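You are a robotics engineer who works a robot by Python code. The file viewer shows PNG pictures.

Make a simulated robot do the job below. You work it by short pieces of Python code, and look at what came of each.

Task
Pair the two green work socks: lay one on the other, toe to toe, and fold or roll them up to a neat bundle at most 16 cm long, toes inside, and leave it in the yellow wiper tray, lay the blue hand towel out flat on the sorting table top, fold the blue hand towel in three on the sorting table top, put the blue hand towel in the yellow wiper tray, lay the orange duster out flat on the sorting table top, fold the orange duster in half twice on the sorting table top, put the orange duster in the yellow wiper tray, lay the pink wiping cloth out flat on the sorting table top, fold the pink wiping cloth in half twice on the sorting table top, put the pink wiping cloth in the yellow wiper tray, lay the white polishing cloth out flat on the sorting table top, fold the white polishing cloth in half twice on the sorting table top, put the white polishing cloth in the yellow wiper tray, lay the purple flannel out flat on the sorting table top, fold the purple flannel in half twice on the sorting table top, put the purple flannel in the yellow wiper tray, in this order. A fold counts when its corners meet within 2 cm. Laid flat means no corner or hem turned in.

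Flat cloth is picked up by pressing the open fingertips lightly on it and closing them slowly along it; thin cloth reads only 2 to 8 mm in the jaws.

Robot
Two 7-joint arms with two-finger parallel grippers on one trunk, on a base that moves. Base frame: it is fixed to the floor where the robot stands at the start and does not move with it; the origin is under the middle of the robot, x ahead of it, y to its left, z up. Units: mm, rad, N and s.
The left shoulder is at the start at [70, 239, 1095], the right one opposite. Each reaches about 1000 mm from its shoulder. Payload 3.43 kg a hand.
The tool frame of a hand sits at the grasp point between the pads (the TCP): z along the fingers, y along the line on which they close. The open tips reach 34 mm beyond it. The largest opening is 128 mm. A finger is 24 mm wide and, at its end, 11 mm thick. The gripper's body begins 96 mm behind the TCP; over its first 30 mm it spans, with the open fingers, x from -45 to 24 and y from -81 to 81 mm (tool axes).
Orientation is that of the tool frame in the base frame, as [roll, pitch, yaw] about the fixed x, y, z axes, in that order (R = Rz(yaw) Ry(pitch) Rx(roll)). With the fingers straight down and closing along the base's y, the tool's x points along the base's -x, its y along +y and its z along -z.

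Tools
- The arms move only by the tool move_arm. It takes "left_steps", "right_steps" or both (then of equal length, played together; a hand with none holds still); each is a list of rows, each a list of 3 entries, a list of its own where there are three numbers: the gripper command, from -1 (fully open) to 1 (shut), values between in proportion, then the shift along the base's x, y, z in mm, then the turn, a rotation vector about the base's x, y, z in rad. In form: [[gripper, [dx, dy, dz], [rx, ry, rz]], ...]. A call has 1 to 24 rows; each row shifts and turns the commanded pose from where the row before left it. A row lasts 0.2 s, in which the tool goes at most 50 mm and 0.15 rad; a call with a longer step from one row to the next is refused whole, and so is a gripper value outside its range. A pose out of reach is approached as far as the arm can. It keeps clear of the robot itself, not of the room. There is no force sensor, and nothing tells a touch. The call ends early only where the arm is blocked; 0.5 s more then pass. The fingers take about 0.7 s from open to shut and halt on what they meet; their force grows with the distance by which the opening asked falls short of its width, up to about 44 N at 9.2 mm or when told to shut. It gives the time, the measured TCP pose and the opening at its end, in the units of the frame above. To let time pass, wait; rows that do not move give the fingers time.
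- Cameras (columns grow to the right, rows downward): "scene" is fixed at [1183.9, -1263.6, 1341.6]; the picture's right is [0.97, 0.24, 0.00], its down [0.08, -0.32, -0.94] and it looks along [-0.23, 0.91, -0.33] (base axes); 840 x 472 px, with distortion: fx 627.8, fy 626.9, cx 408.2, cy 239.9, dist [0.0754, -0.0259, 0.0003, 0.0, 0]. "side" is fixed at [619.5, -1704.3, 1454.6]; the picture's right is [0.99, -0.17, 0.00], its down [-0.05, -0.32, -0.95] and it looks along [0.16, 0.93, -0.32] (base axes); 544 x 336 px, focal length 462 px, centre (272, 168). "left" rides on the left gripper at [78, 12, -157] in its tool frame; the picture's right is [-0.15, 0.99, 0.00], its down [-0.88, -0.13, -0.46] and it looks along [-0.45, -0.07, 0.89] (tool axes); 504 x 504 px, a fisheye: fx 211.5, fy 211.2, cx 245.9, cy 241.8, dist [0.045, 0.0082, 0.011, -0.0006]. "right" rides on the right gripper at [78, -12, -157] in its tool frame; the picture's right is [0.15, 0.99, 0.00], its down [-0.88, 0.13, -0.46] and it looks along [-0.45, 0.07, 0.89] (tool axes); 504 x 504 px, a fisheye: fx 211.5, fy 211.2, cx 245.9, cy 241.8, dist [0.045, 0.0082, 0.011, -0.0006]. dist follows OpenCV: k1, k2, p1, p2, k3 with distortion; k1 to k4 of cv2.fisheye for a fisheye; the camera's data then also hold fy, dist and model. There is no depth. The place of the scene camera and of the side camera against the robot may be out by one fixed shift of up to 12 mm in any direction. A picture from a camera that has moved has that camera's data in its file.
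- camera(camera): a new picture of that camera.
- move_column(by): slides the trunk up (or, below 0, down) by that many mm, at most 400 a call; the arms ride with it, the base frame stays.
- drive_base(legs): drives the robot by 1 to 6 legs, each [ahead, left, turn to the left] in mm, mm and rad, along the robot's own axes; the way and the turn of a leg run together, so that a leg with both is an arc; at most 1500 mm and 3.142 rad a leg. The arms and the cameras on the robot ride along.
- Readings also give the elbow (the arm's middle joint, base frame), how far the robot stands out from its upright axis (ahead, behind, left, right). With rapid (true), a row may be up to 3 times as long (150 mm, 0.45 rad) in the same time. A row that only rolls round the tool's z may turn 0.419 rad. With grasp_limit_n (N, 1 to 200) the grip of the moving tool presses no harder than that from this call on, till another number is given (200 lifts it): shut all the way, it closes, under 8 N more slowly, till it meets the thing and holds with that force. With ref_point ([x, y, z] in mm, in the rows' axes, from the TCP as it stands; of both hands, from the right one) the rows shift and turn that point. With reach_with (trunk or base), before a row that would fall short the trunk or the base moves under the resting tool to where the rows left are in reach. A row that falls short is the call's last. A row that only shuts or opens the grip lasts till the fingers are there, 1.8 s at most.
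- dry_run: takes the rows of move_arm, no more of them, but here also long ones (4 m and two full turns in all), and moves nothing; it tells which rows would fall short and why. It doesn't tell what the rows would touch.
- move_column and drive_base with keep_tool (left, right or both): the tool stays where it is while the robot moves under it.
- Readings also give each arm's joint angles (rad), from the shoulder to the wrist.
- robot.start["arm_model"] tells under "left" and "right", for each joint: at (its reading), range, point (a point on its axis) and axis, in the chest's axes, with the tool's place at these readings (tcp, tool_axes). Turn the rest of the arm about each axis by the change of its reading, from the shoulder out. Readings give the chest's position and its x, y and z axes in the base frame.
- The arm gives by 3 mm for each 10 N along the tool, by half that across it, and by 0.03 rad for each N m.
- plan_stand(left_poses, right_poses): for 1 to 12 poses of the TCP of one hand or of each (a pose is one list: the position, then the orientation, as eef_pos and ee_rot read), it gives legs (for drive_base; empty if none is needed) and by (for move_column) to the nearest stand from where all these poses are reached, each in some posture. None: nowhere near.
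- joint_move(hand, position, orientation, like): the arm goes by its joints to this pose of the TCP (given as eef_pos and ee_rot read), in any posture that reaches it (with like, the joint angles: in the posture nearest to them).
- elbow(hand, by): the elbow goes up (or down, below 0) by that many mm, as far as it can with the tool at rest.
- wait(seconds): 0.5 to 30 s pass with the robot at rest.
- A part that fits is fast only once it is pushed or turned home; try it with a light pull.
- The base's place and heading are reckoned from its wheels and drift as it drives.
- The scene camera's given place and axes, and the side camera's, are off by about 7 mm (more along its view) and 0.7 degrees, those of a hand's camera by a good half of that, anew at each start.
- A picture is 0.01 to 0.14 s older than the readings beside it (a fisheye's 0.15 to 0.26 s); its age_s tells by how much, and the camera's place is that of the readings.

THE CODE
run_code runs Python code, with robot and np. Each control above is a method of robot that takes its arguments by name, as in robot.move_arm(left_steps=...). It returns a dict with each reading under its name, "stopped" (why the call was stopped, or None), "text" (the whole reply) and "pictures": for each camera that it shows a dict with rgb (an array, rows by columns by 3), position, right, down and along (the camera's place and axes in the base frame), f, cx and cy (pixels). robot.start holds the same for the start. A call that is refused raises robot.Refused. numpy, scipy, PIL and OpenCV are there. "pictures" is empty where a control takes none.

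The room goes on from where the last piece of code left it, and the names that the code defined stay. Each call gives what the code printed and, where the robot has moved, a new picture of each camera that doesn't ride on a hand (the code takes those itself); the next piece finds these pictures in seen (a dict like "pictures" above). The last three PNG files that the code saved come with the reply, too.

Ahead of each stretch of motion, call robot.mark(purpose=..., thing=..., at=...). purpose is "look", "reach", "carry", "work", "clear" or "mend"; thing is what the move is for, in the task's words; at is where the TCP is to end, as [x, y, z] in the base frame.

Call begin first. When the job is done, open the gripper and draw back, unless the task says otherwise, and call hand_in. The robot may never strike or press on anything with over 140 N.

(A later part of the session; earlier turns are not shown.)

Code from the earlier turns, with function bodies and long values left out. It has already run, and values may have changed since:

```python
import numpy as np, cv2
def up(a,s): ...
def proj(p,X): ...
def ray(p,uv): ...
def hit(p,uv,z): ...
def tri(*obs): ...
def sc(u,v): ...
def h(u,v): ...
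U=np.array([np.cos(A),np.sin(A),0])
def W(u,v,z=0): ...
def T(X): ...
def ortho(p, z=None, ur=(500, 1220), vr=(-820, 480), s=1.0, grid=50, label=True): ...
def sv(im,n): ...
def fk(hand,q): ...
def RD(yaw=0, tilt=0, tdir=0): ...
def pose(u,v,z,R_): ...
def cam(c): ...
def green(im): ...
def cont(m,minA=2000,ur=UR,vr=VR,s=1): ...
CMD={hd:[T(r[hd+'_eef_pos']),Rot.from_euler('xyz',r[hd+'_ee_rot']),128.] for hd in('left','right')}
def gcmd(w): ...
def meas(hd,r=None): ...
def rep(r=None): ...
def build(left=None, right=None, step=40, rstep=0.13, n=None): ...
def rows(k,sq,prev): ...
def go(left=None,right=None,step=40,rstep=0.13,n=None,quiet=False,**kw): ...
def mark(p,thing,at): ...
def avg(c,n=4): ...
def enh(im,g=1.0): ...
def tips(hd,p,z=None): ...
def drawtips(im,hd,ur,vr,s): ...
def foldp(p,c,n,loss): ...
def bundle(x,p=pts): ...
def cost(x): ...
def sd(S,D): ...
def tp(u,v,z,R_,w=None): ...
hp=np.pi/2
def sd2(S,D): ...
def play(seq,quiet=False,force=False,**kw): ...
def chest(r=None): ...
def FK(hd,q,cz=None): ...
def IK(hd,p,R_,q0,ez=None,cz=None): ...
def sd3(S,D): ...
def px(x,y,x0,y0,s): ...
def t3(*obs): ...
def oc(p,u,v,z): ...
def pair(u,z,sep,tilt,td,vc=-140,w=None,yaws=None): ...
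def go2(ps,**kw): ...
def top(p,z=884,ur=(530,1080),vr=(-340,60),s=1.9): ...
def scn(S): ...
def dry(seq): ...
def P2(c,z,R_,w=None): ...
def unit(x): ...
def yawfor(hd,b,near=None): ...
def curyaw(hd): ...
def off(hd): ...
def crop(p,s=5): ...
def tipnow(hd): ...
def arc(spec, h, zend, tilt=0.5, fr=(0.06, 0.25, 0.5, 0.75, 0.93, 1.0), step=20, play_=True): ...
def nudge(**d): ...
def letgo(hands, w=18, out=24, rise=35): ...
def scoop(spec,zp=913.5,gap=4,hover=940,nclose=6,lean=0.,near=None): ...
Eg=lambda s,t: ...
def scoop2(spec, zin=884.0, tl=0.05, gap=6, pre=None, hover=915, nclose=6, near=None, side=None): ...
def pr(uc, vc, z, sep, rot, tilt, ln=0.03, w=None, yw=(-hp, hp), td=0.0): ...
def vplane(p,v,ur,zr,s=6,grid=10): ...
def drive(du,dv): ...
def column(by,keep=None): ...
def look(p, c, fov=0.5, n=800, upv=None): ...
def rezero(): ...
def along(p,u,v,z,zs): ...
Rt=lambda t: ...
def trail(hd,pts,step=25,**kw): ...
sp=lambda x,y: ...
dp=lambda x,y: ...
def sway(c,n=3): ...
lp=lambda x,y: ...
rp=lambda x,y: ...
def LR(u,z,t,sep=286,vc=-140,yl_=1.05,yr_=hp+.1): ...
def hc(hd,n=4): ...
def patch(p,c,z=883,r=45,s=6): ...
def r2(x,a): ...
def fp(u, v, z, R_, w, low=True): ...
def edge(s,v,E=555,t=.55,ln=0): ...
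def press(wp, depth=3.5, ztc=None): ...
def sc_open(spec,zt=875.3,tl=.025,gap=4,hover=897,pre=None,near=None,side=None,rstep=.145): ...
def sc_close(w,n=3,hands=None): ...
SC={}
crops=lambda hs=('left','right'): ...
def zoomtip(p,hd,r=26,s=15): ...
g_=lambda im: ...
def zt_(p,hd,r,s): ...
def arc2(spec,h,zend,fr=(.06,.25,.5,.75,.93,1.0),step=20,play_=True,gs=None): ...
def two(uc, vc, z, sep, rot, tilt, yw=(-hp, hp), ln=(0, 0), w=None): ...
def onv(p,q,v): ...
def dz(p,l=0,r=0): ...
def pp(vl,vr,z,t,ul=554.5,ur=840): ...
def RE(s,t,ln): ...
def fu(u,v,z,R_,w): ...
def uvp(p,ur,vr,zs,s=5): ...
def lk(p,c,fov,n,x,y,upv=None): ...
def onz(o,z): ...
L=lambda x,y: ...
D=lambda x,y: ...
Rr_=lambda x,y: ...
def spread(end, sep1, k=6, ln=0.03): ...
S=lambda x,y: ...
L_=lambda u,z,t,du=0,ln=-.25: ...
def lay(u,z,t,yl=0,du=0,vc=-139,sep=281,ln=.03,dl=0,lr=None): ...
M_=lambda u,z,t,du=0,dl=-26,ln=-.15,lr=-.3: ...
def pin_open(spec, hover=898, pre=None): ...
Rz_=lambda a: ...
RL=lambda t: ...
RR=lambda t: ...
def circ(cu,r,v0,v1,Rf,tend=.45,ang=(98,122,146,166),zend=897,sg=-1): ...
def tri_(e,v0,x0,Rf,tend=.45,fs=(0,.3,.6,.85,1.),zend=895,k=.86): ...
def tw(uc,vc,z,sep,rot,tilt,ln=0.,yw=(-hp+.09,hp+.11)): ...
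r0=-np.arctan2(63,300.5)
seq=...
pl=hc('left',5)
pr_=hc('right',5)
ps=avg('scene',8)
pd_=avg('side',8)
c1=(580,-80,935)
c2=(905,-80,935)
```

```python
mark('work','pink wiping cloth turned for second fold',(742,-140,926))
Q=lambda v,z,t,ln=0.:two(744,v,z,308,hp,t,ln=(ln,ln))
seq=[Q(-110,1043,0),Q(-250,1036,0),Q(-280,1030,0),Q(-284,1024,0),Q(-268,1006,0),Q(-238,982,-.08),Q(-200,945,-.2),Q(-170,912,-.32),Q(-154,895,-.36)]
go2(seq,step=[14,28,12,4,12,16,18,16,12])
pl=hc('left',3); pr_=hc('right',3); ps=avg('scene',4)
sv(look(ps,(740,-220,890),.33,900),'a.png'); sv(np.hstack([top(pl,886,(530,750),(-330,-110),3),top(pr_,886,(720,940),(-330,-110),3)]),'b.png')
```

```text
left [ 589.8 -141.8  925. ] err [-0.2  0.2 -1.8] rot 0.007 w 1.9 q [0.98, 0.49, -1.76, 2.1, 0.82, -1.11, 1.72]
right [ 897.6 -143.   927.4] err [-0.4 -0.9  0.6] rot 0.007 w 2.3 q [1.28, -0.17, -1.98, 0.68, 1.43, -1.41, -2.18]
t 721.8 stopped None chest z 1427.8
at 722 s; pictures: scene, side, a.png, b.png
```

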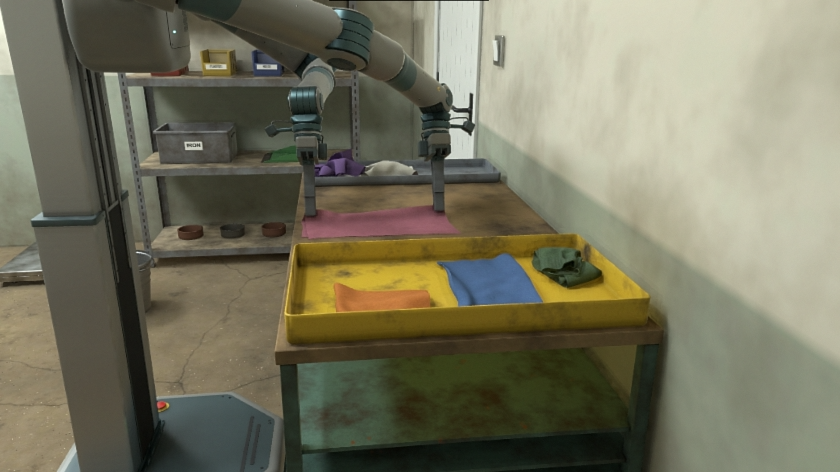

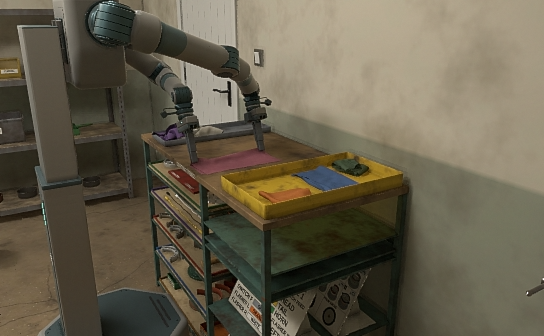

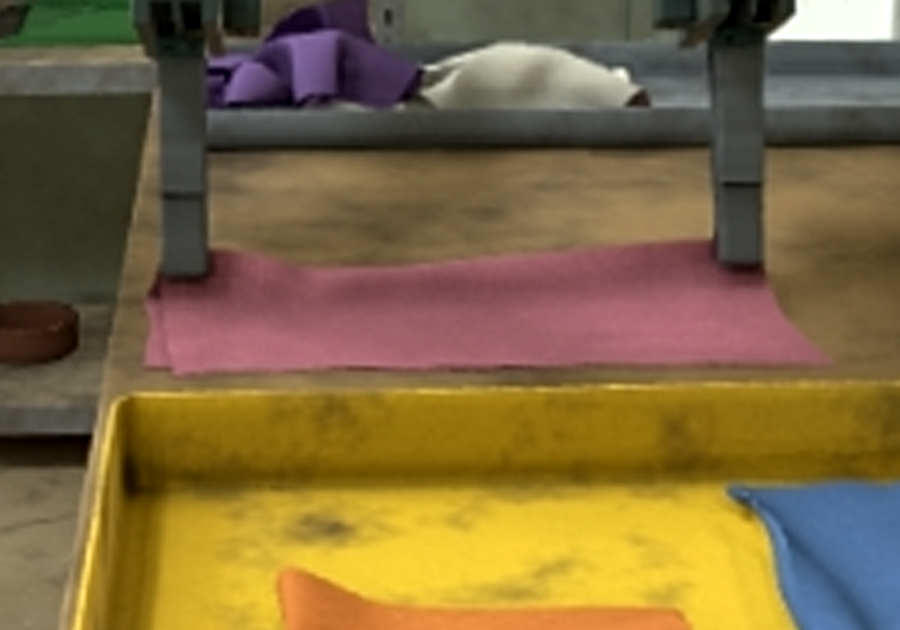

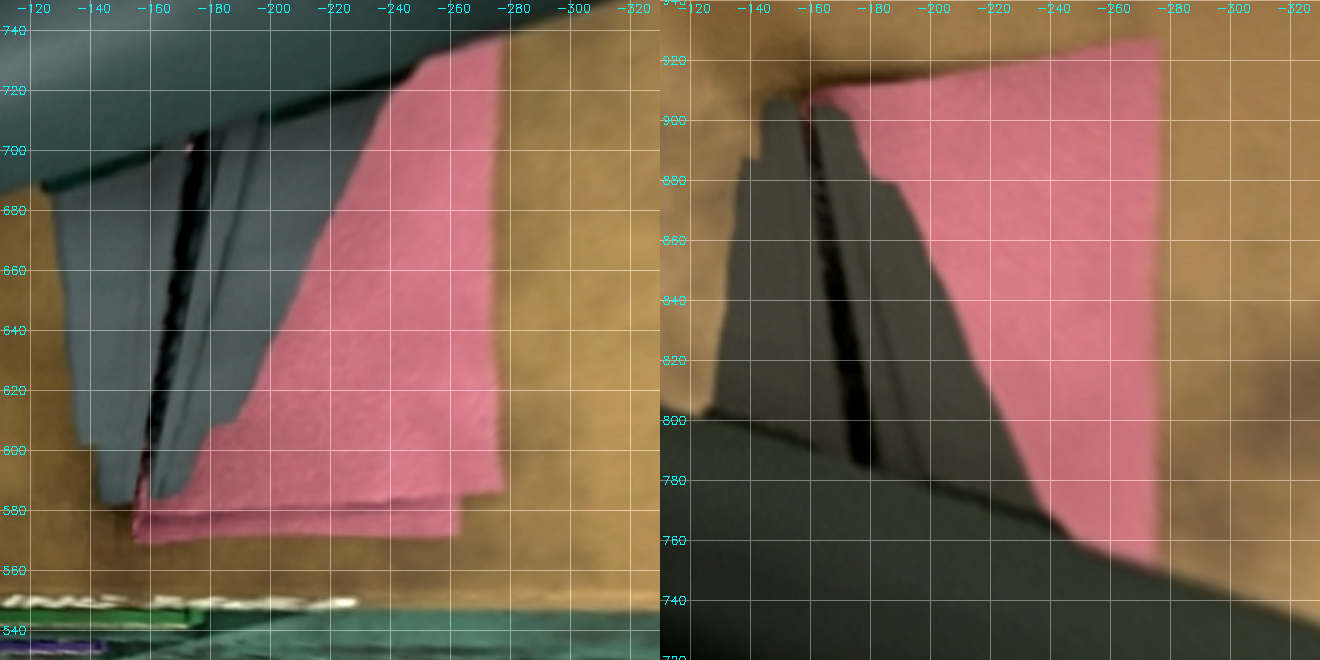

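```python
mark('clear','pink wiping cloth crease',(590,-110,945))
Rn=CMD['left'][1]
def fq(u,v,z,R_,w): return fp(u,v,z,R_,w)
go(left=[fp(590,-152,890,Rn,16),fp(588,-118,887,Rn,16),fp(588,-108,905,Rn,16),tp(596,-200,925,RD(0),10),tp(600,-262,915,RD(0),0)],step=[8,10,14,30,30],n=[2,0,0,0,0],quiet=True)
pl=hc('left',4); ps=avg('scene',4)
sv(look(ps,(640,-220,890),.2,900),'a.png'); sv(top(pl,885,(530,750),(-330,-110),4),'b.png'); rep()
```

```text
left [ 598.8 -262.7  947.5] err [-1.2 -0.7 -1.5] rot 0.006 w 0.1 q [1.1, -0.0, -1.77, 1.78, 1.06, -1.49, 1.85]
right [ 896.9 -143.1  929.1] err [-1.1 -1.1  2.3] rot 0.008 w 2.3 q [1.28, -0.17, -1.98, 0.68, 1.43, -1.41, -2.18]
t 725.3 stopped None chest z 1428.3
at 725 s; pictures: scene, side, a.png, b.png
```

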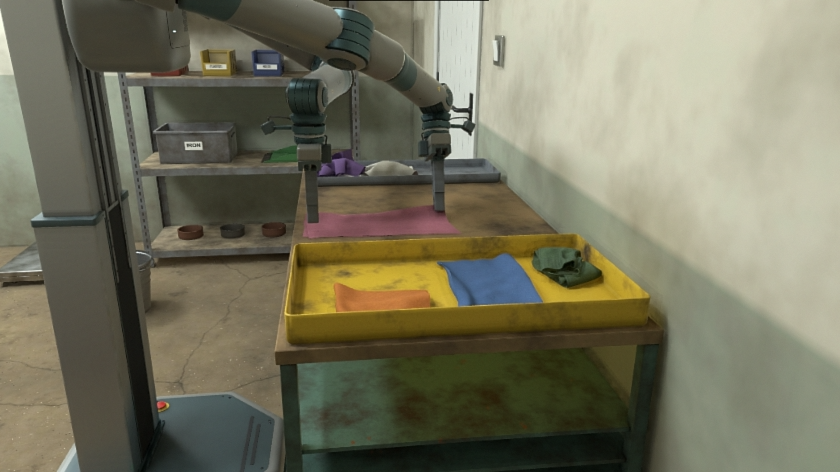

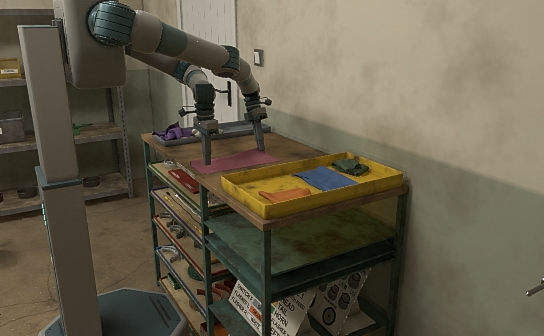

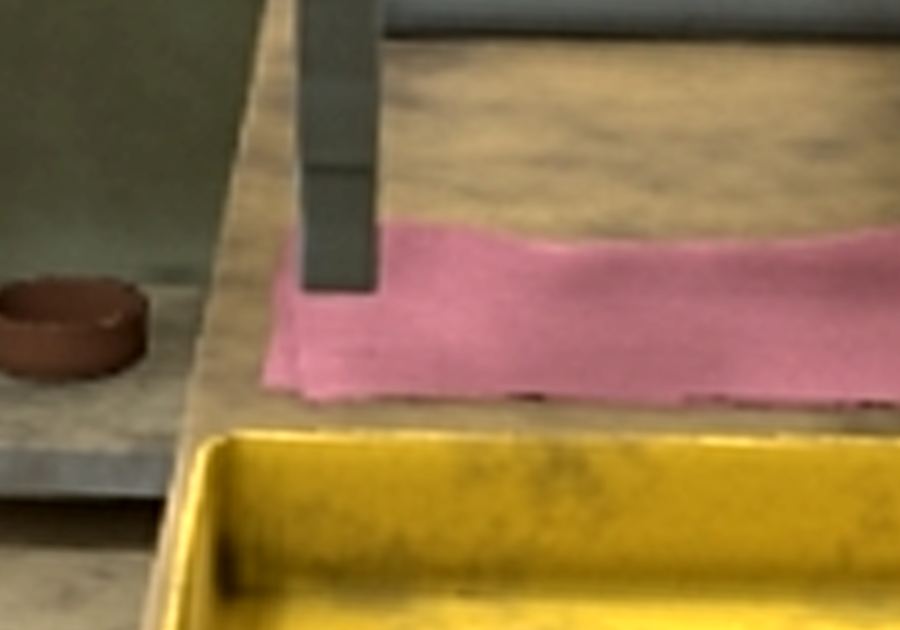

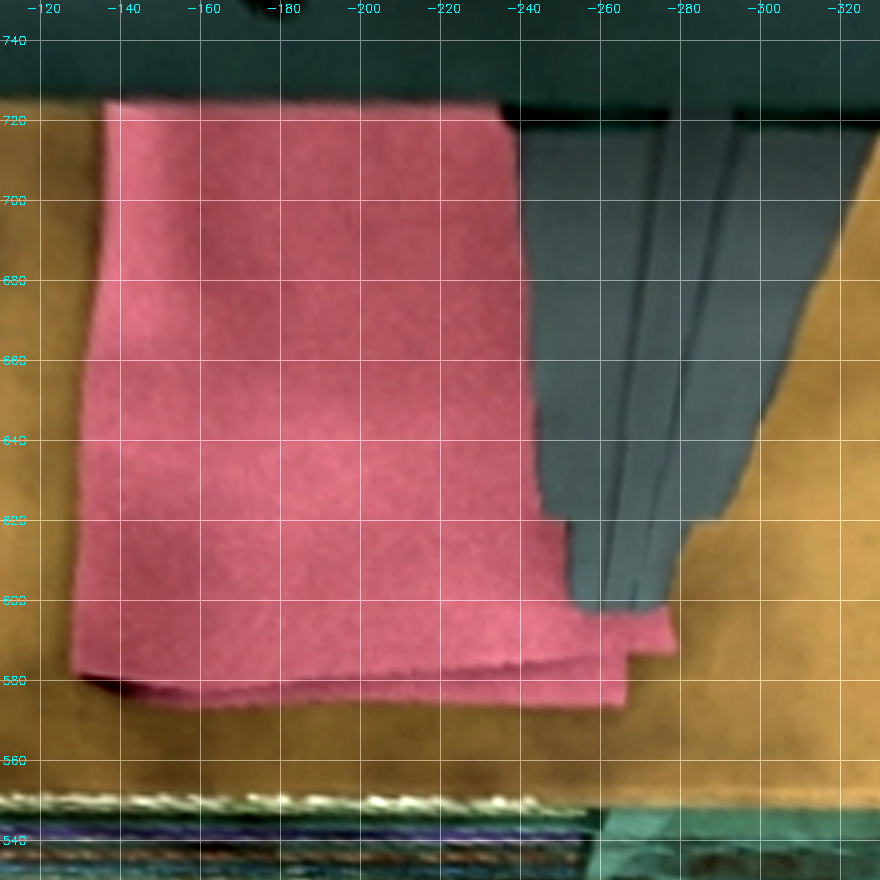

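```python
mark('work','pink wiping cloth top corner',(583,-279,914))
go(left=[tp(602,-279,892,RD(0),0),tp(602,-279,879.5,RD(0),0)],step=[16,6],quiet=True); print(meas('left')[0])
go(left=[tp(584,-278,879.5,RD(0),0)],n=[4],quiet=True); print(meas('left')[0])
pl=hc('left',3); pr_=hc('right',3)
sv(np.hstack([top(pl,885,(530,750),(-330,-110),3),top(pr_,885,(720,940),(-330,-110),3)]),'b.png')
```

```text
[ 600.08760454 -277.86476364  916.1       ]
[ 585.75539662 -278.29814109  915.1       ]
at 728 s; pictures: scene, side, b.png
```

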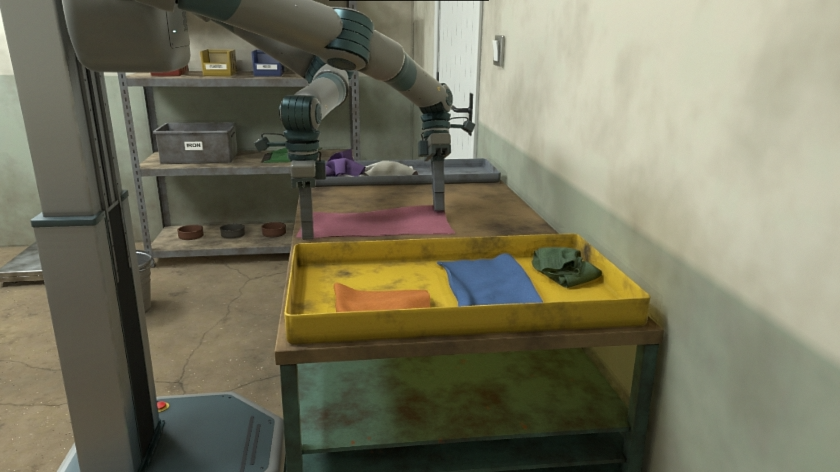

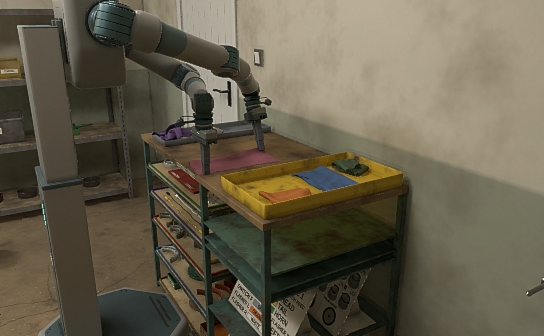

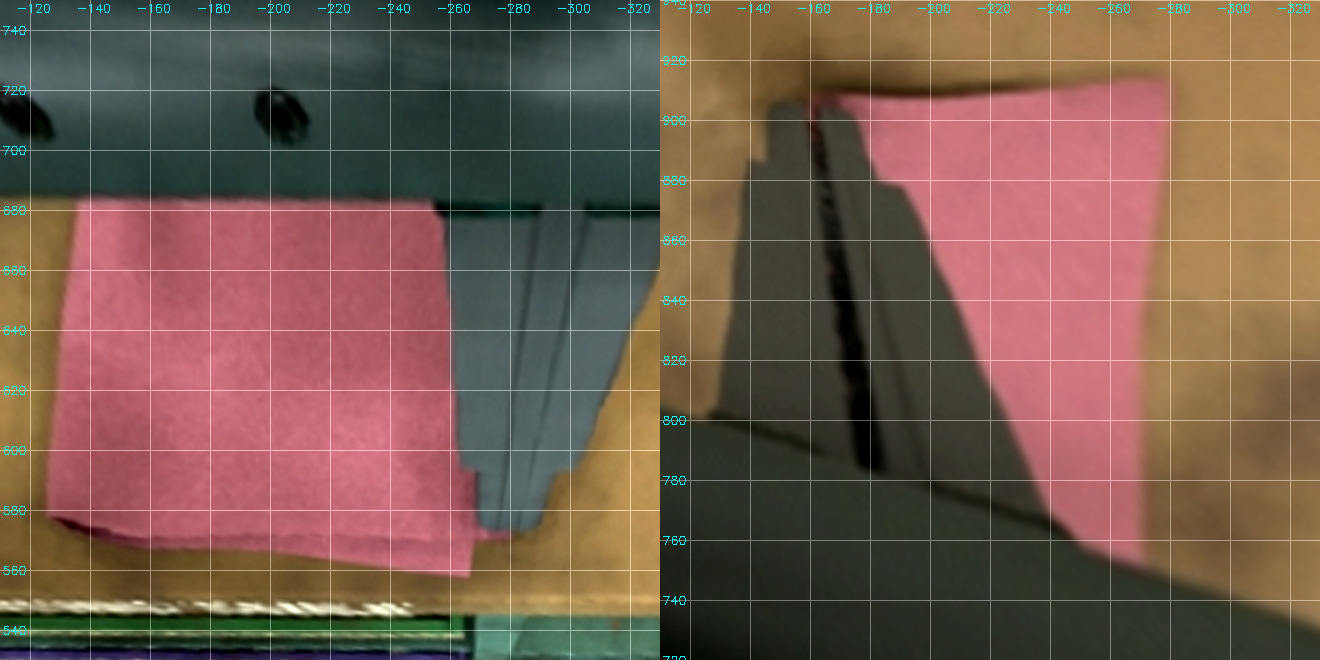

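```python
mark('mend','pink wiping cloth crease',(592,-125,920))
R0=RD(0.07)
go(left=[tp(585,-276,897,RD(0),0),tp(590,-200,915,R0,30),tp(592,-143,905,R0,42)],step=[12,30,24],quiet=True)
pl=hc('left',4); ps=avg('scene',6); pd_=avg('side',8)
sv(patch(pl,(600,-145),889),'a.png'); rep()
sv(np.hstack([look(ps,(590,-150,890),.1,700),look(pd_,(590,-150,890),.1,700)]),'b.png')
```

```text
left [ 591.  -143.2  936.9] err [-1.  -0.2 -2.1] rot 0.004 w 42.2 q [1.09, 0.28, -1.81, 2.03, 0.98, -1.47, 1.92]
right [ 897.  -142.2  928.3] err [-1.  -0.1  1.5] rot 0.008 w 2.3 q [1.28, -0.17, -1.98, 0.68, 1.43, -1.41, -2.18]
t 730.3 stopped None chest z 1429.0
at 730 s; pictures: scene, side, a.png, b.png
```

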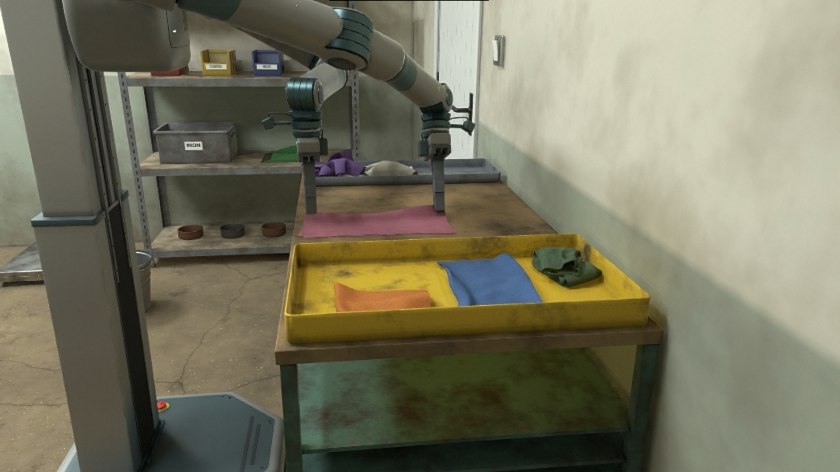

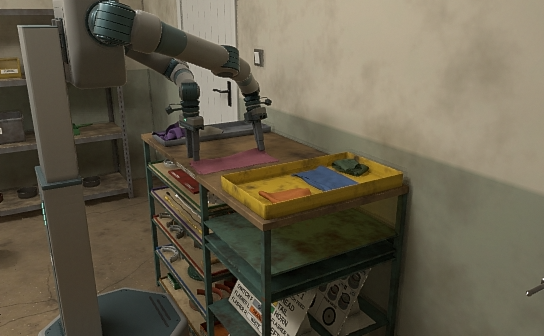

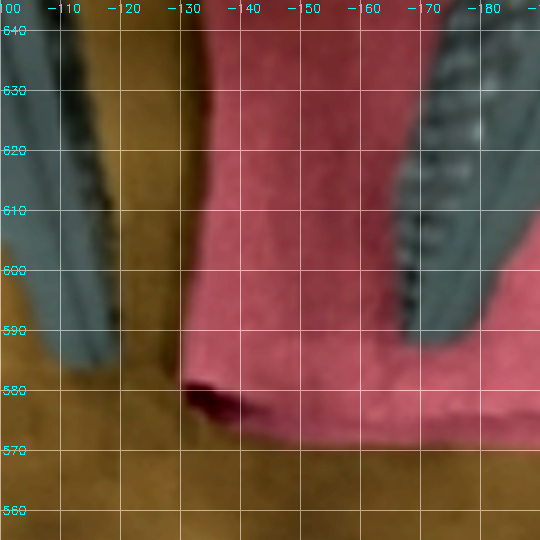

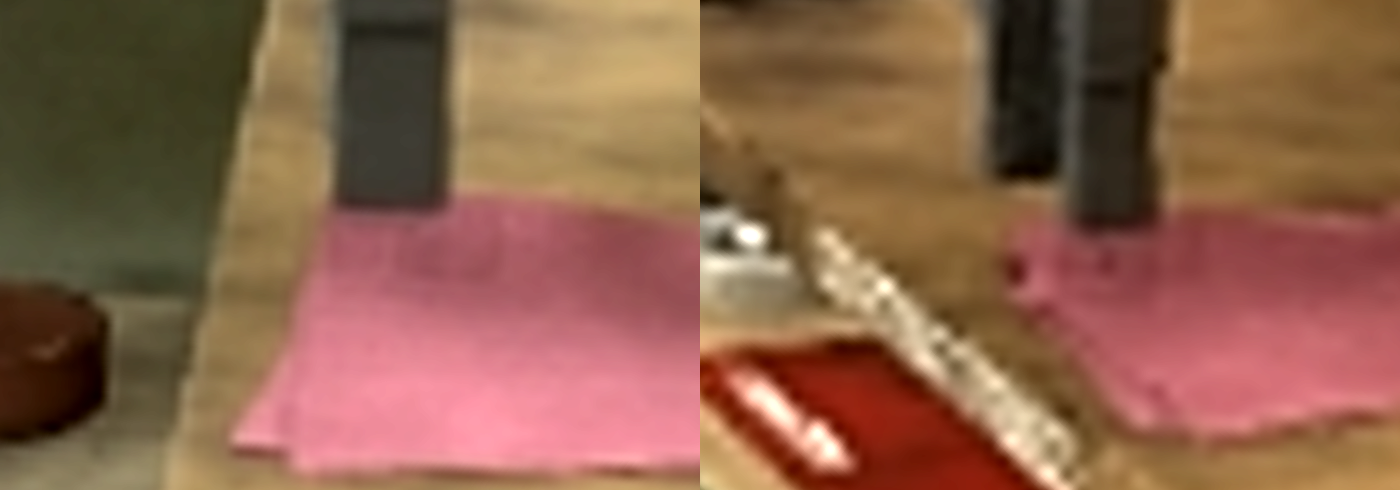

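```python
go(left=[tp(592,-146,887.8,R0,36)],step=7,quiet=True); print(meas('left')[0])
go(left=[tp(591,-132,887.8,R0,0)],n=[5],quiet=True); print(meas('left')[0],meas('left')[2])
pl=hc('left',2); a=top(pl,885,(540,700),(-310,-110),3)
mark('work','pink wiping cloth',(744,-240,1065))
go(left=[tp(591,-140,905,R0),tp(591,-190,965,R0),tp(590,-245,1028,RD(0))],right=[tp(898,-160,912,RD(np.pi,.25,-hp)),tp(898,-198,965,RD(np.pi,.1,-hp)),tp(898,-245,1028,RD(np.pi))],step=[12,22,20],quiet=True)
robot.wait(seconds=.5)
pl=hc('left',3); pr_=hc('right',3); ps=avg('scene',6)
c1=(585,-245,915); c2=(905,-245,915)
sv(np.vstack([np.hstack([look(ps,c1,.09,600),look(pl,c1,.3,600,upv=U)]),np.hstack([look(ps,c2,.09,600),look(pr_,c2,.3,600,upv=U)])]),'a.png'); sv(a,'b.png'); sv(look(ps,(744,-245,970),.33,900),'c.png')
```

```text
[ 591.58965221 -145.79877708  919.5       ]
[ 590.56596011 -131.88072928  921.3       ] 1.9
at 737 s; pictures: scene, side, a.png, b.png, c.png
```

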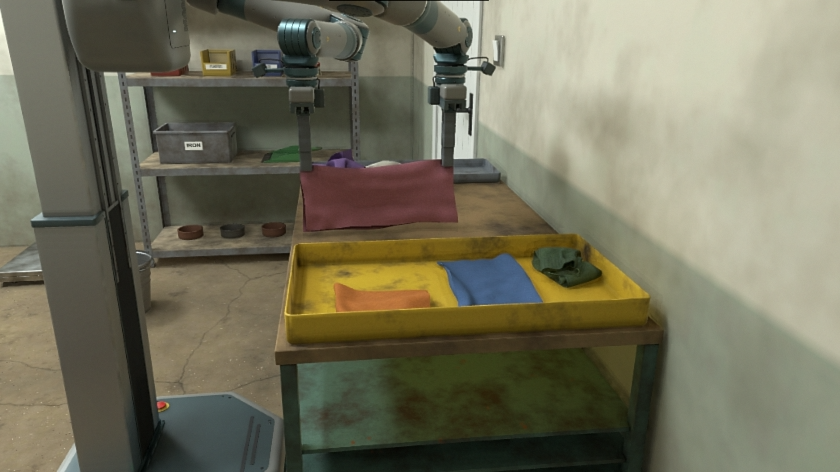

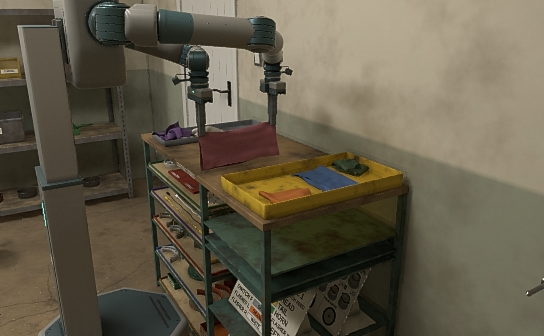

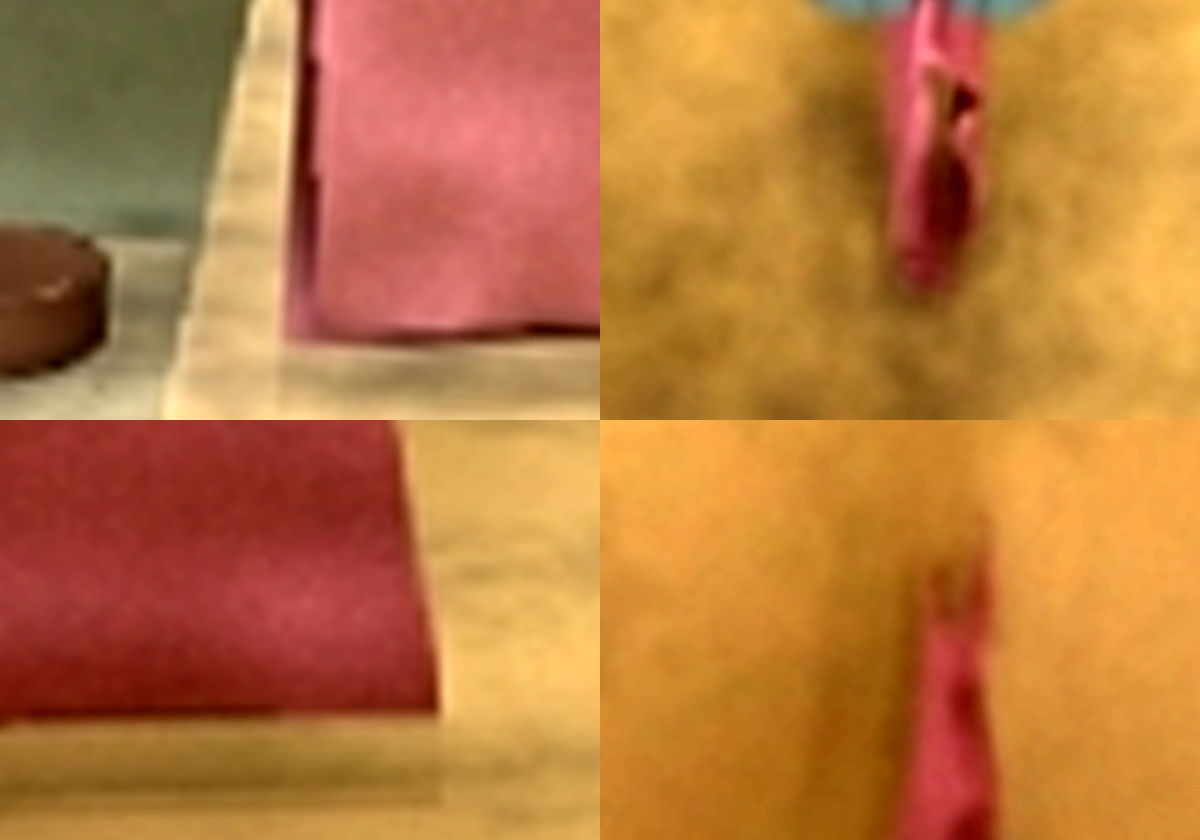

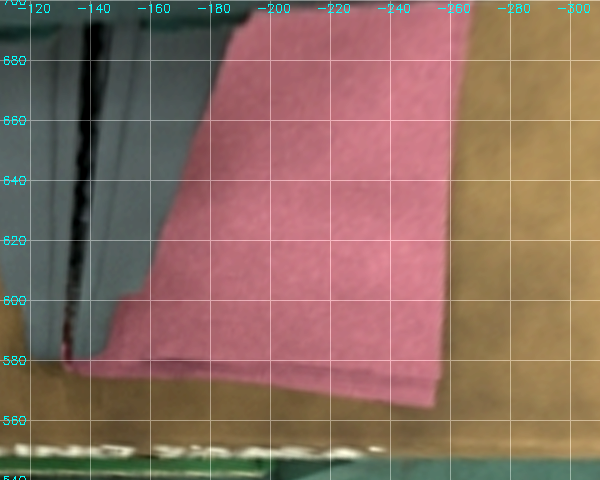

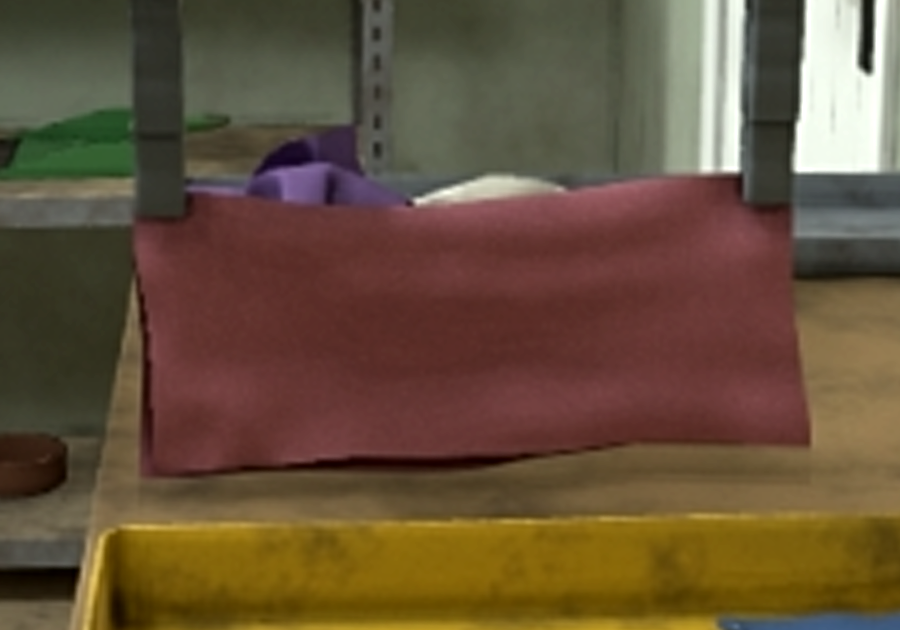

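```python
Q2=lambda v,z,t,dv=0,dz_=0:[tp(590,v+dv,z+dz_,RD(0,t,hp)),tp(898,v,z,RD(np.pi,t,hp))]
go2([Q2(-272,1028,0,0,10),Q2(-282,1022,0,0,12),Q2(-268,1006,0,0,12),Q2(-238,982,-.08,2,10),Q2(-200,945,-.2,6,6),Q2(-170,912,-.32,10,2),Q2(-154,895,-.36,12,0)],step=[10,5,12,16,18,16,12],quiet=True)
pl=hc('left',2); pr_=hc('right',2)
sv(np.hstack([top(pl,886,(530,750),(-330,-110),3),top(pr_,886,(720,940),(-330,-110),3)]),'a.png')
mark('clear','pink wiping cloth',(744,-125,965))
letgo(['left','right'],w=22,out=20,rise=35)
pl=hc('left',3); pr_=hc('right',3); ps=avg('scene',4)
sv(np.hstack([top(pl,885,(530,750),(-330,-110),3),top(pr_,885,(720,940),(-330,-110),3)]),'b.png'); sv(look(ps,(740,-220,890),.33,900),'c.png')
```

```text
at 746 s; pictures: scene, side, a.png, b.png, c.png
```

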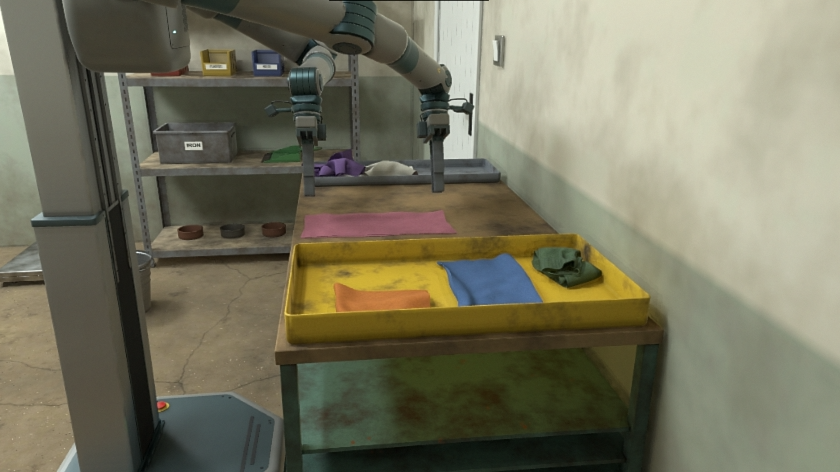

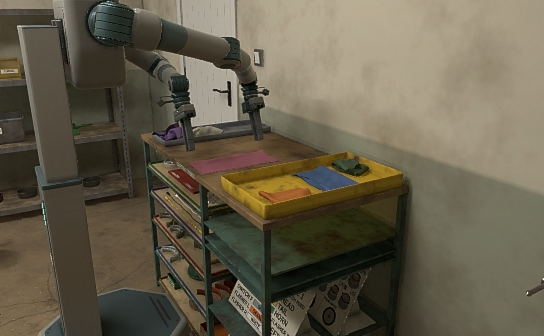

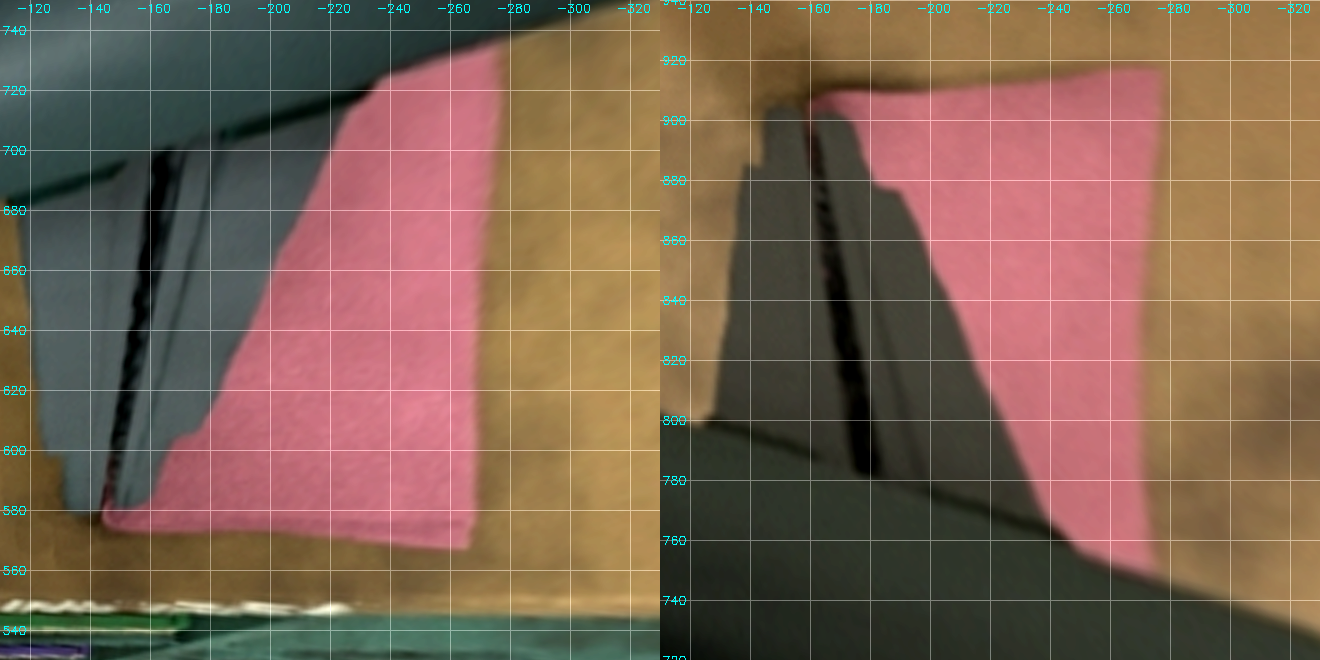

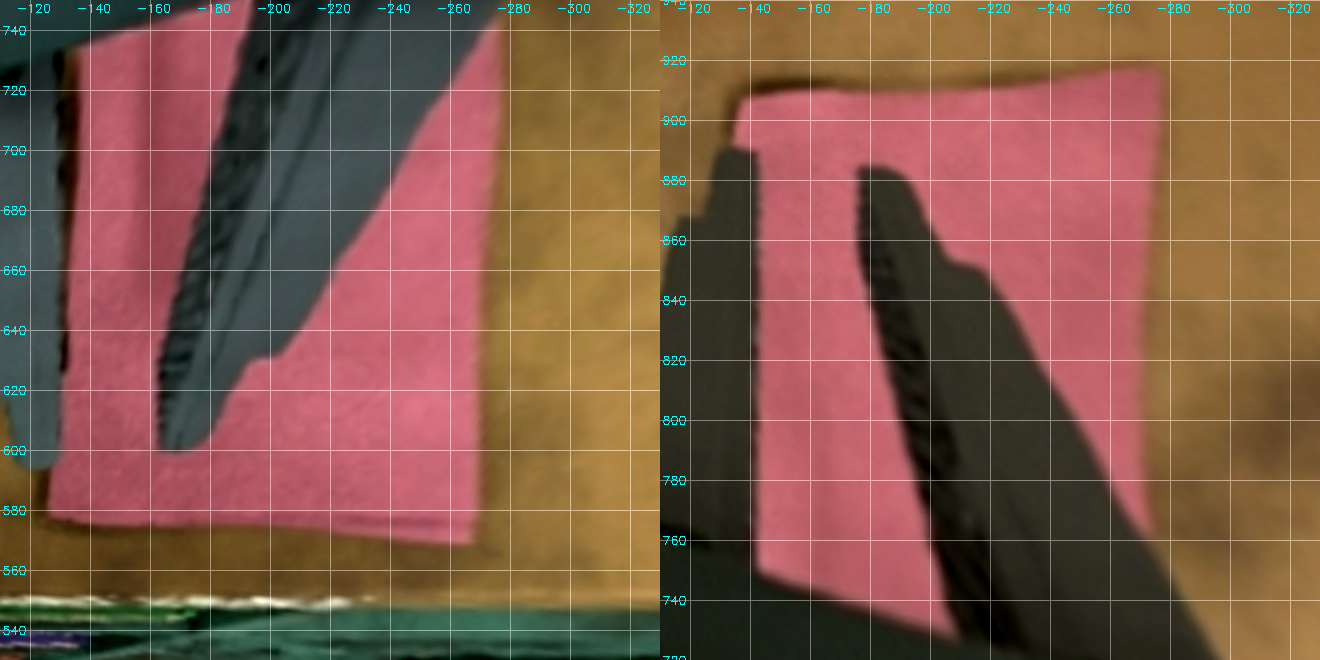

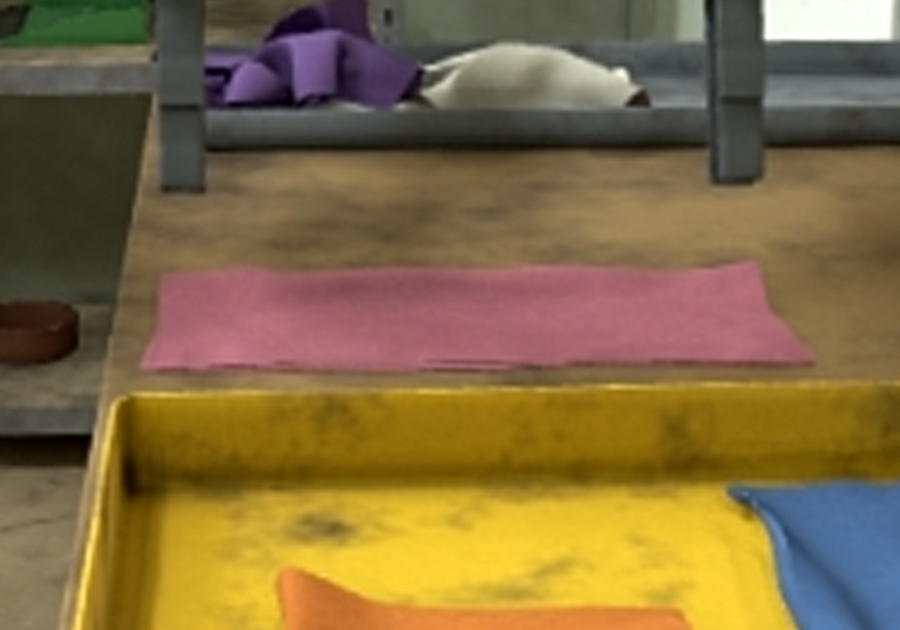

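```python
for ll,lr in [(.2,0),(.28,0),(.28,.06),(.34,.06),(.3,.15)]:
    A_=RE(1,0,ll); B_=RE(-1,0,lr)
    t=dry(build(left=[tp(700,-90,945,RD(-.7)),tp(850,-135,930,A_,40),tp(877,-152,905,A_,48),tp(877,-152,882,A_),tp(855,-152,882,A_,0),tp(745,-147,985,A_),tp(632,-142,897,RE(1,.45,ll))],
                right=[tp(890,-220,945,RD(2.4)),tp(880,-262,930,B_,40),tp(877,-259,905,B_,48),tp(877,-259,878,B_),tp(855,-259,878,B_,0),tp(745,-255,985,B_),tp(632,-250,897,RE(-1,.45,lr))],step=40,rstep=.145))
    print(ll,lr,t[:230])
```

```text
0.2 0 every row is in reach
0.28 0 every row is in reach
0.28 0.06 every row is in reach
0.34 0.06 every row is in reach
0.3 0.15 every row is in reach
at 746 s; pictures: scene, side
```

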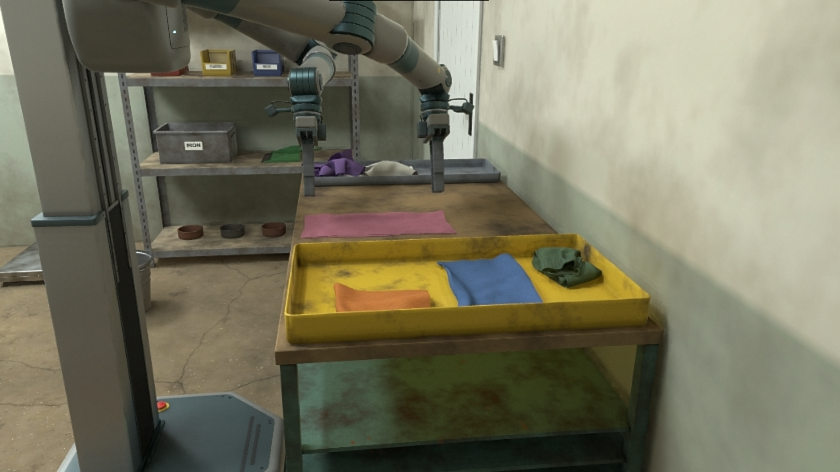

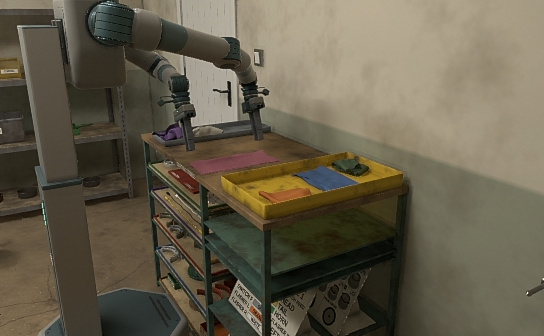

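```python
mark('reach','pink wiping cloth far end',(877,-205,914))
A_=RE(1,0,.22); B_=RE(-1,0,.04)
go(left=[tp(700,-90,945,RD(-.7)),tp(850,-135,930,A_,44),tp(877,-152,908,A_,48)],right=[tp(890,-220,945,RD(2.4)),tp(880,-262,930,B_,44),tp(877,-258,906,B_,48)],step=[40,40,20],rstep=.145,quiet=True)
pl=hc('left',3); pr_=hc('right',3)
sv(np.hstack([patch(pl,(880,-150),887,50,6),patch(pr_,(880,-255),886,50,6)]),'a.png'); rep()
```

```text
left [ 876.7 -145.4  939.6] err [-0.3 -0.9 -1.6] rot 0.006 w 48.3 q [1.28, 0.22, -1.8, 1.2, 1.52, -1.0, -0.58]
right [ 877.2 -260.7  941.7] err [ 0.2 -1.3  1.7] rot 0.010 w 48.3 q [1.31, 0.38, -1.83, 1.31, 1.43, -1.13, -0.59]
t 749.8 stopped None chest z 1430.0
at 750 s; pictures: scene, side, a.png
```

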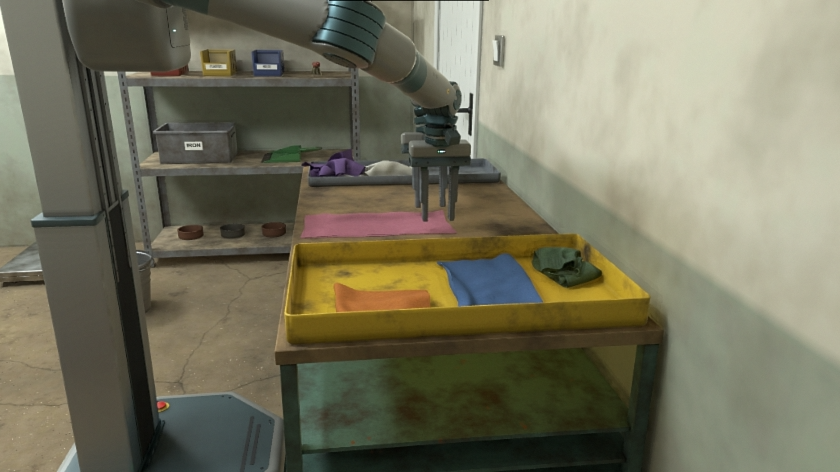

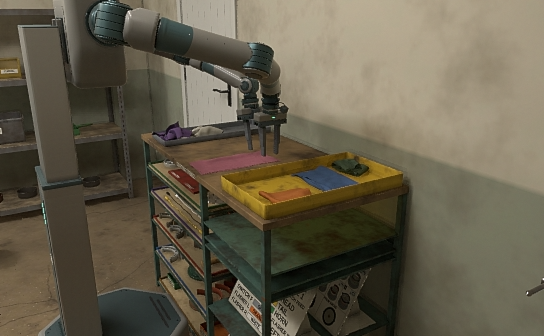

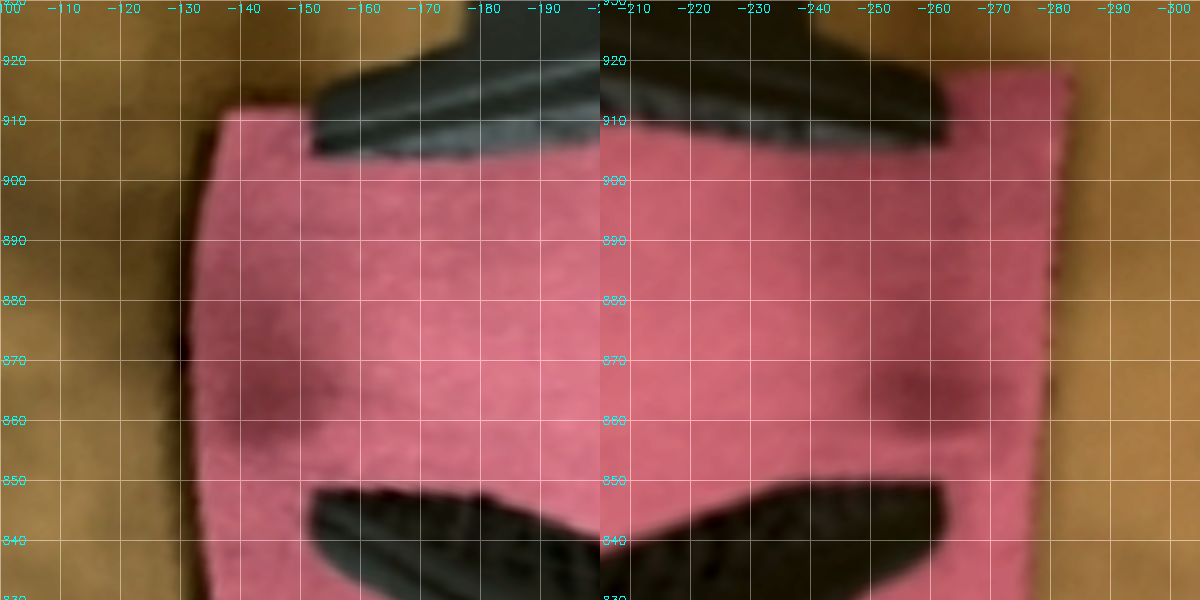

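```python
SC.clear(); bb=np.array([-1.,0])
SC['left']=(np.array([855.,-148]),bb,883.,A_,48); SC['right']=(np.array([854.,-261.5]),bb,878.6,B_,48)
go(**{h:[P2(i-b*w/2,893,R_,w),P2(i-b*w/2,z,R_,w)] for h,(i,b,z,R_,w) in SC.items()},step=[14,7],quiet=True)
print({h:(meas(h)[0]-CMD[h][0]).round(1) for h in SC}); a=crops()
sc_close(24,n=5); b=crops()
sv(np.vstack([a,b]),'a.png')
ps=avg('scene',5); sv(look(ps,(870,-260,890),.1,900),'b.png')
```

```text
{'left': array([ 0.2, -0.2,  1.7]), 'right': array([-1.1, -0.2,  3.6])}
z,w {'left': (np.float64(916.3), 23.7), 'right': (np.float64(915.6), 24.4)}
at 753 s; pictures: scene, side, a.png, b.png
```

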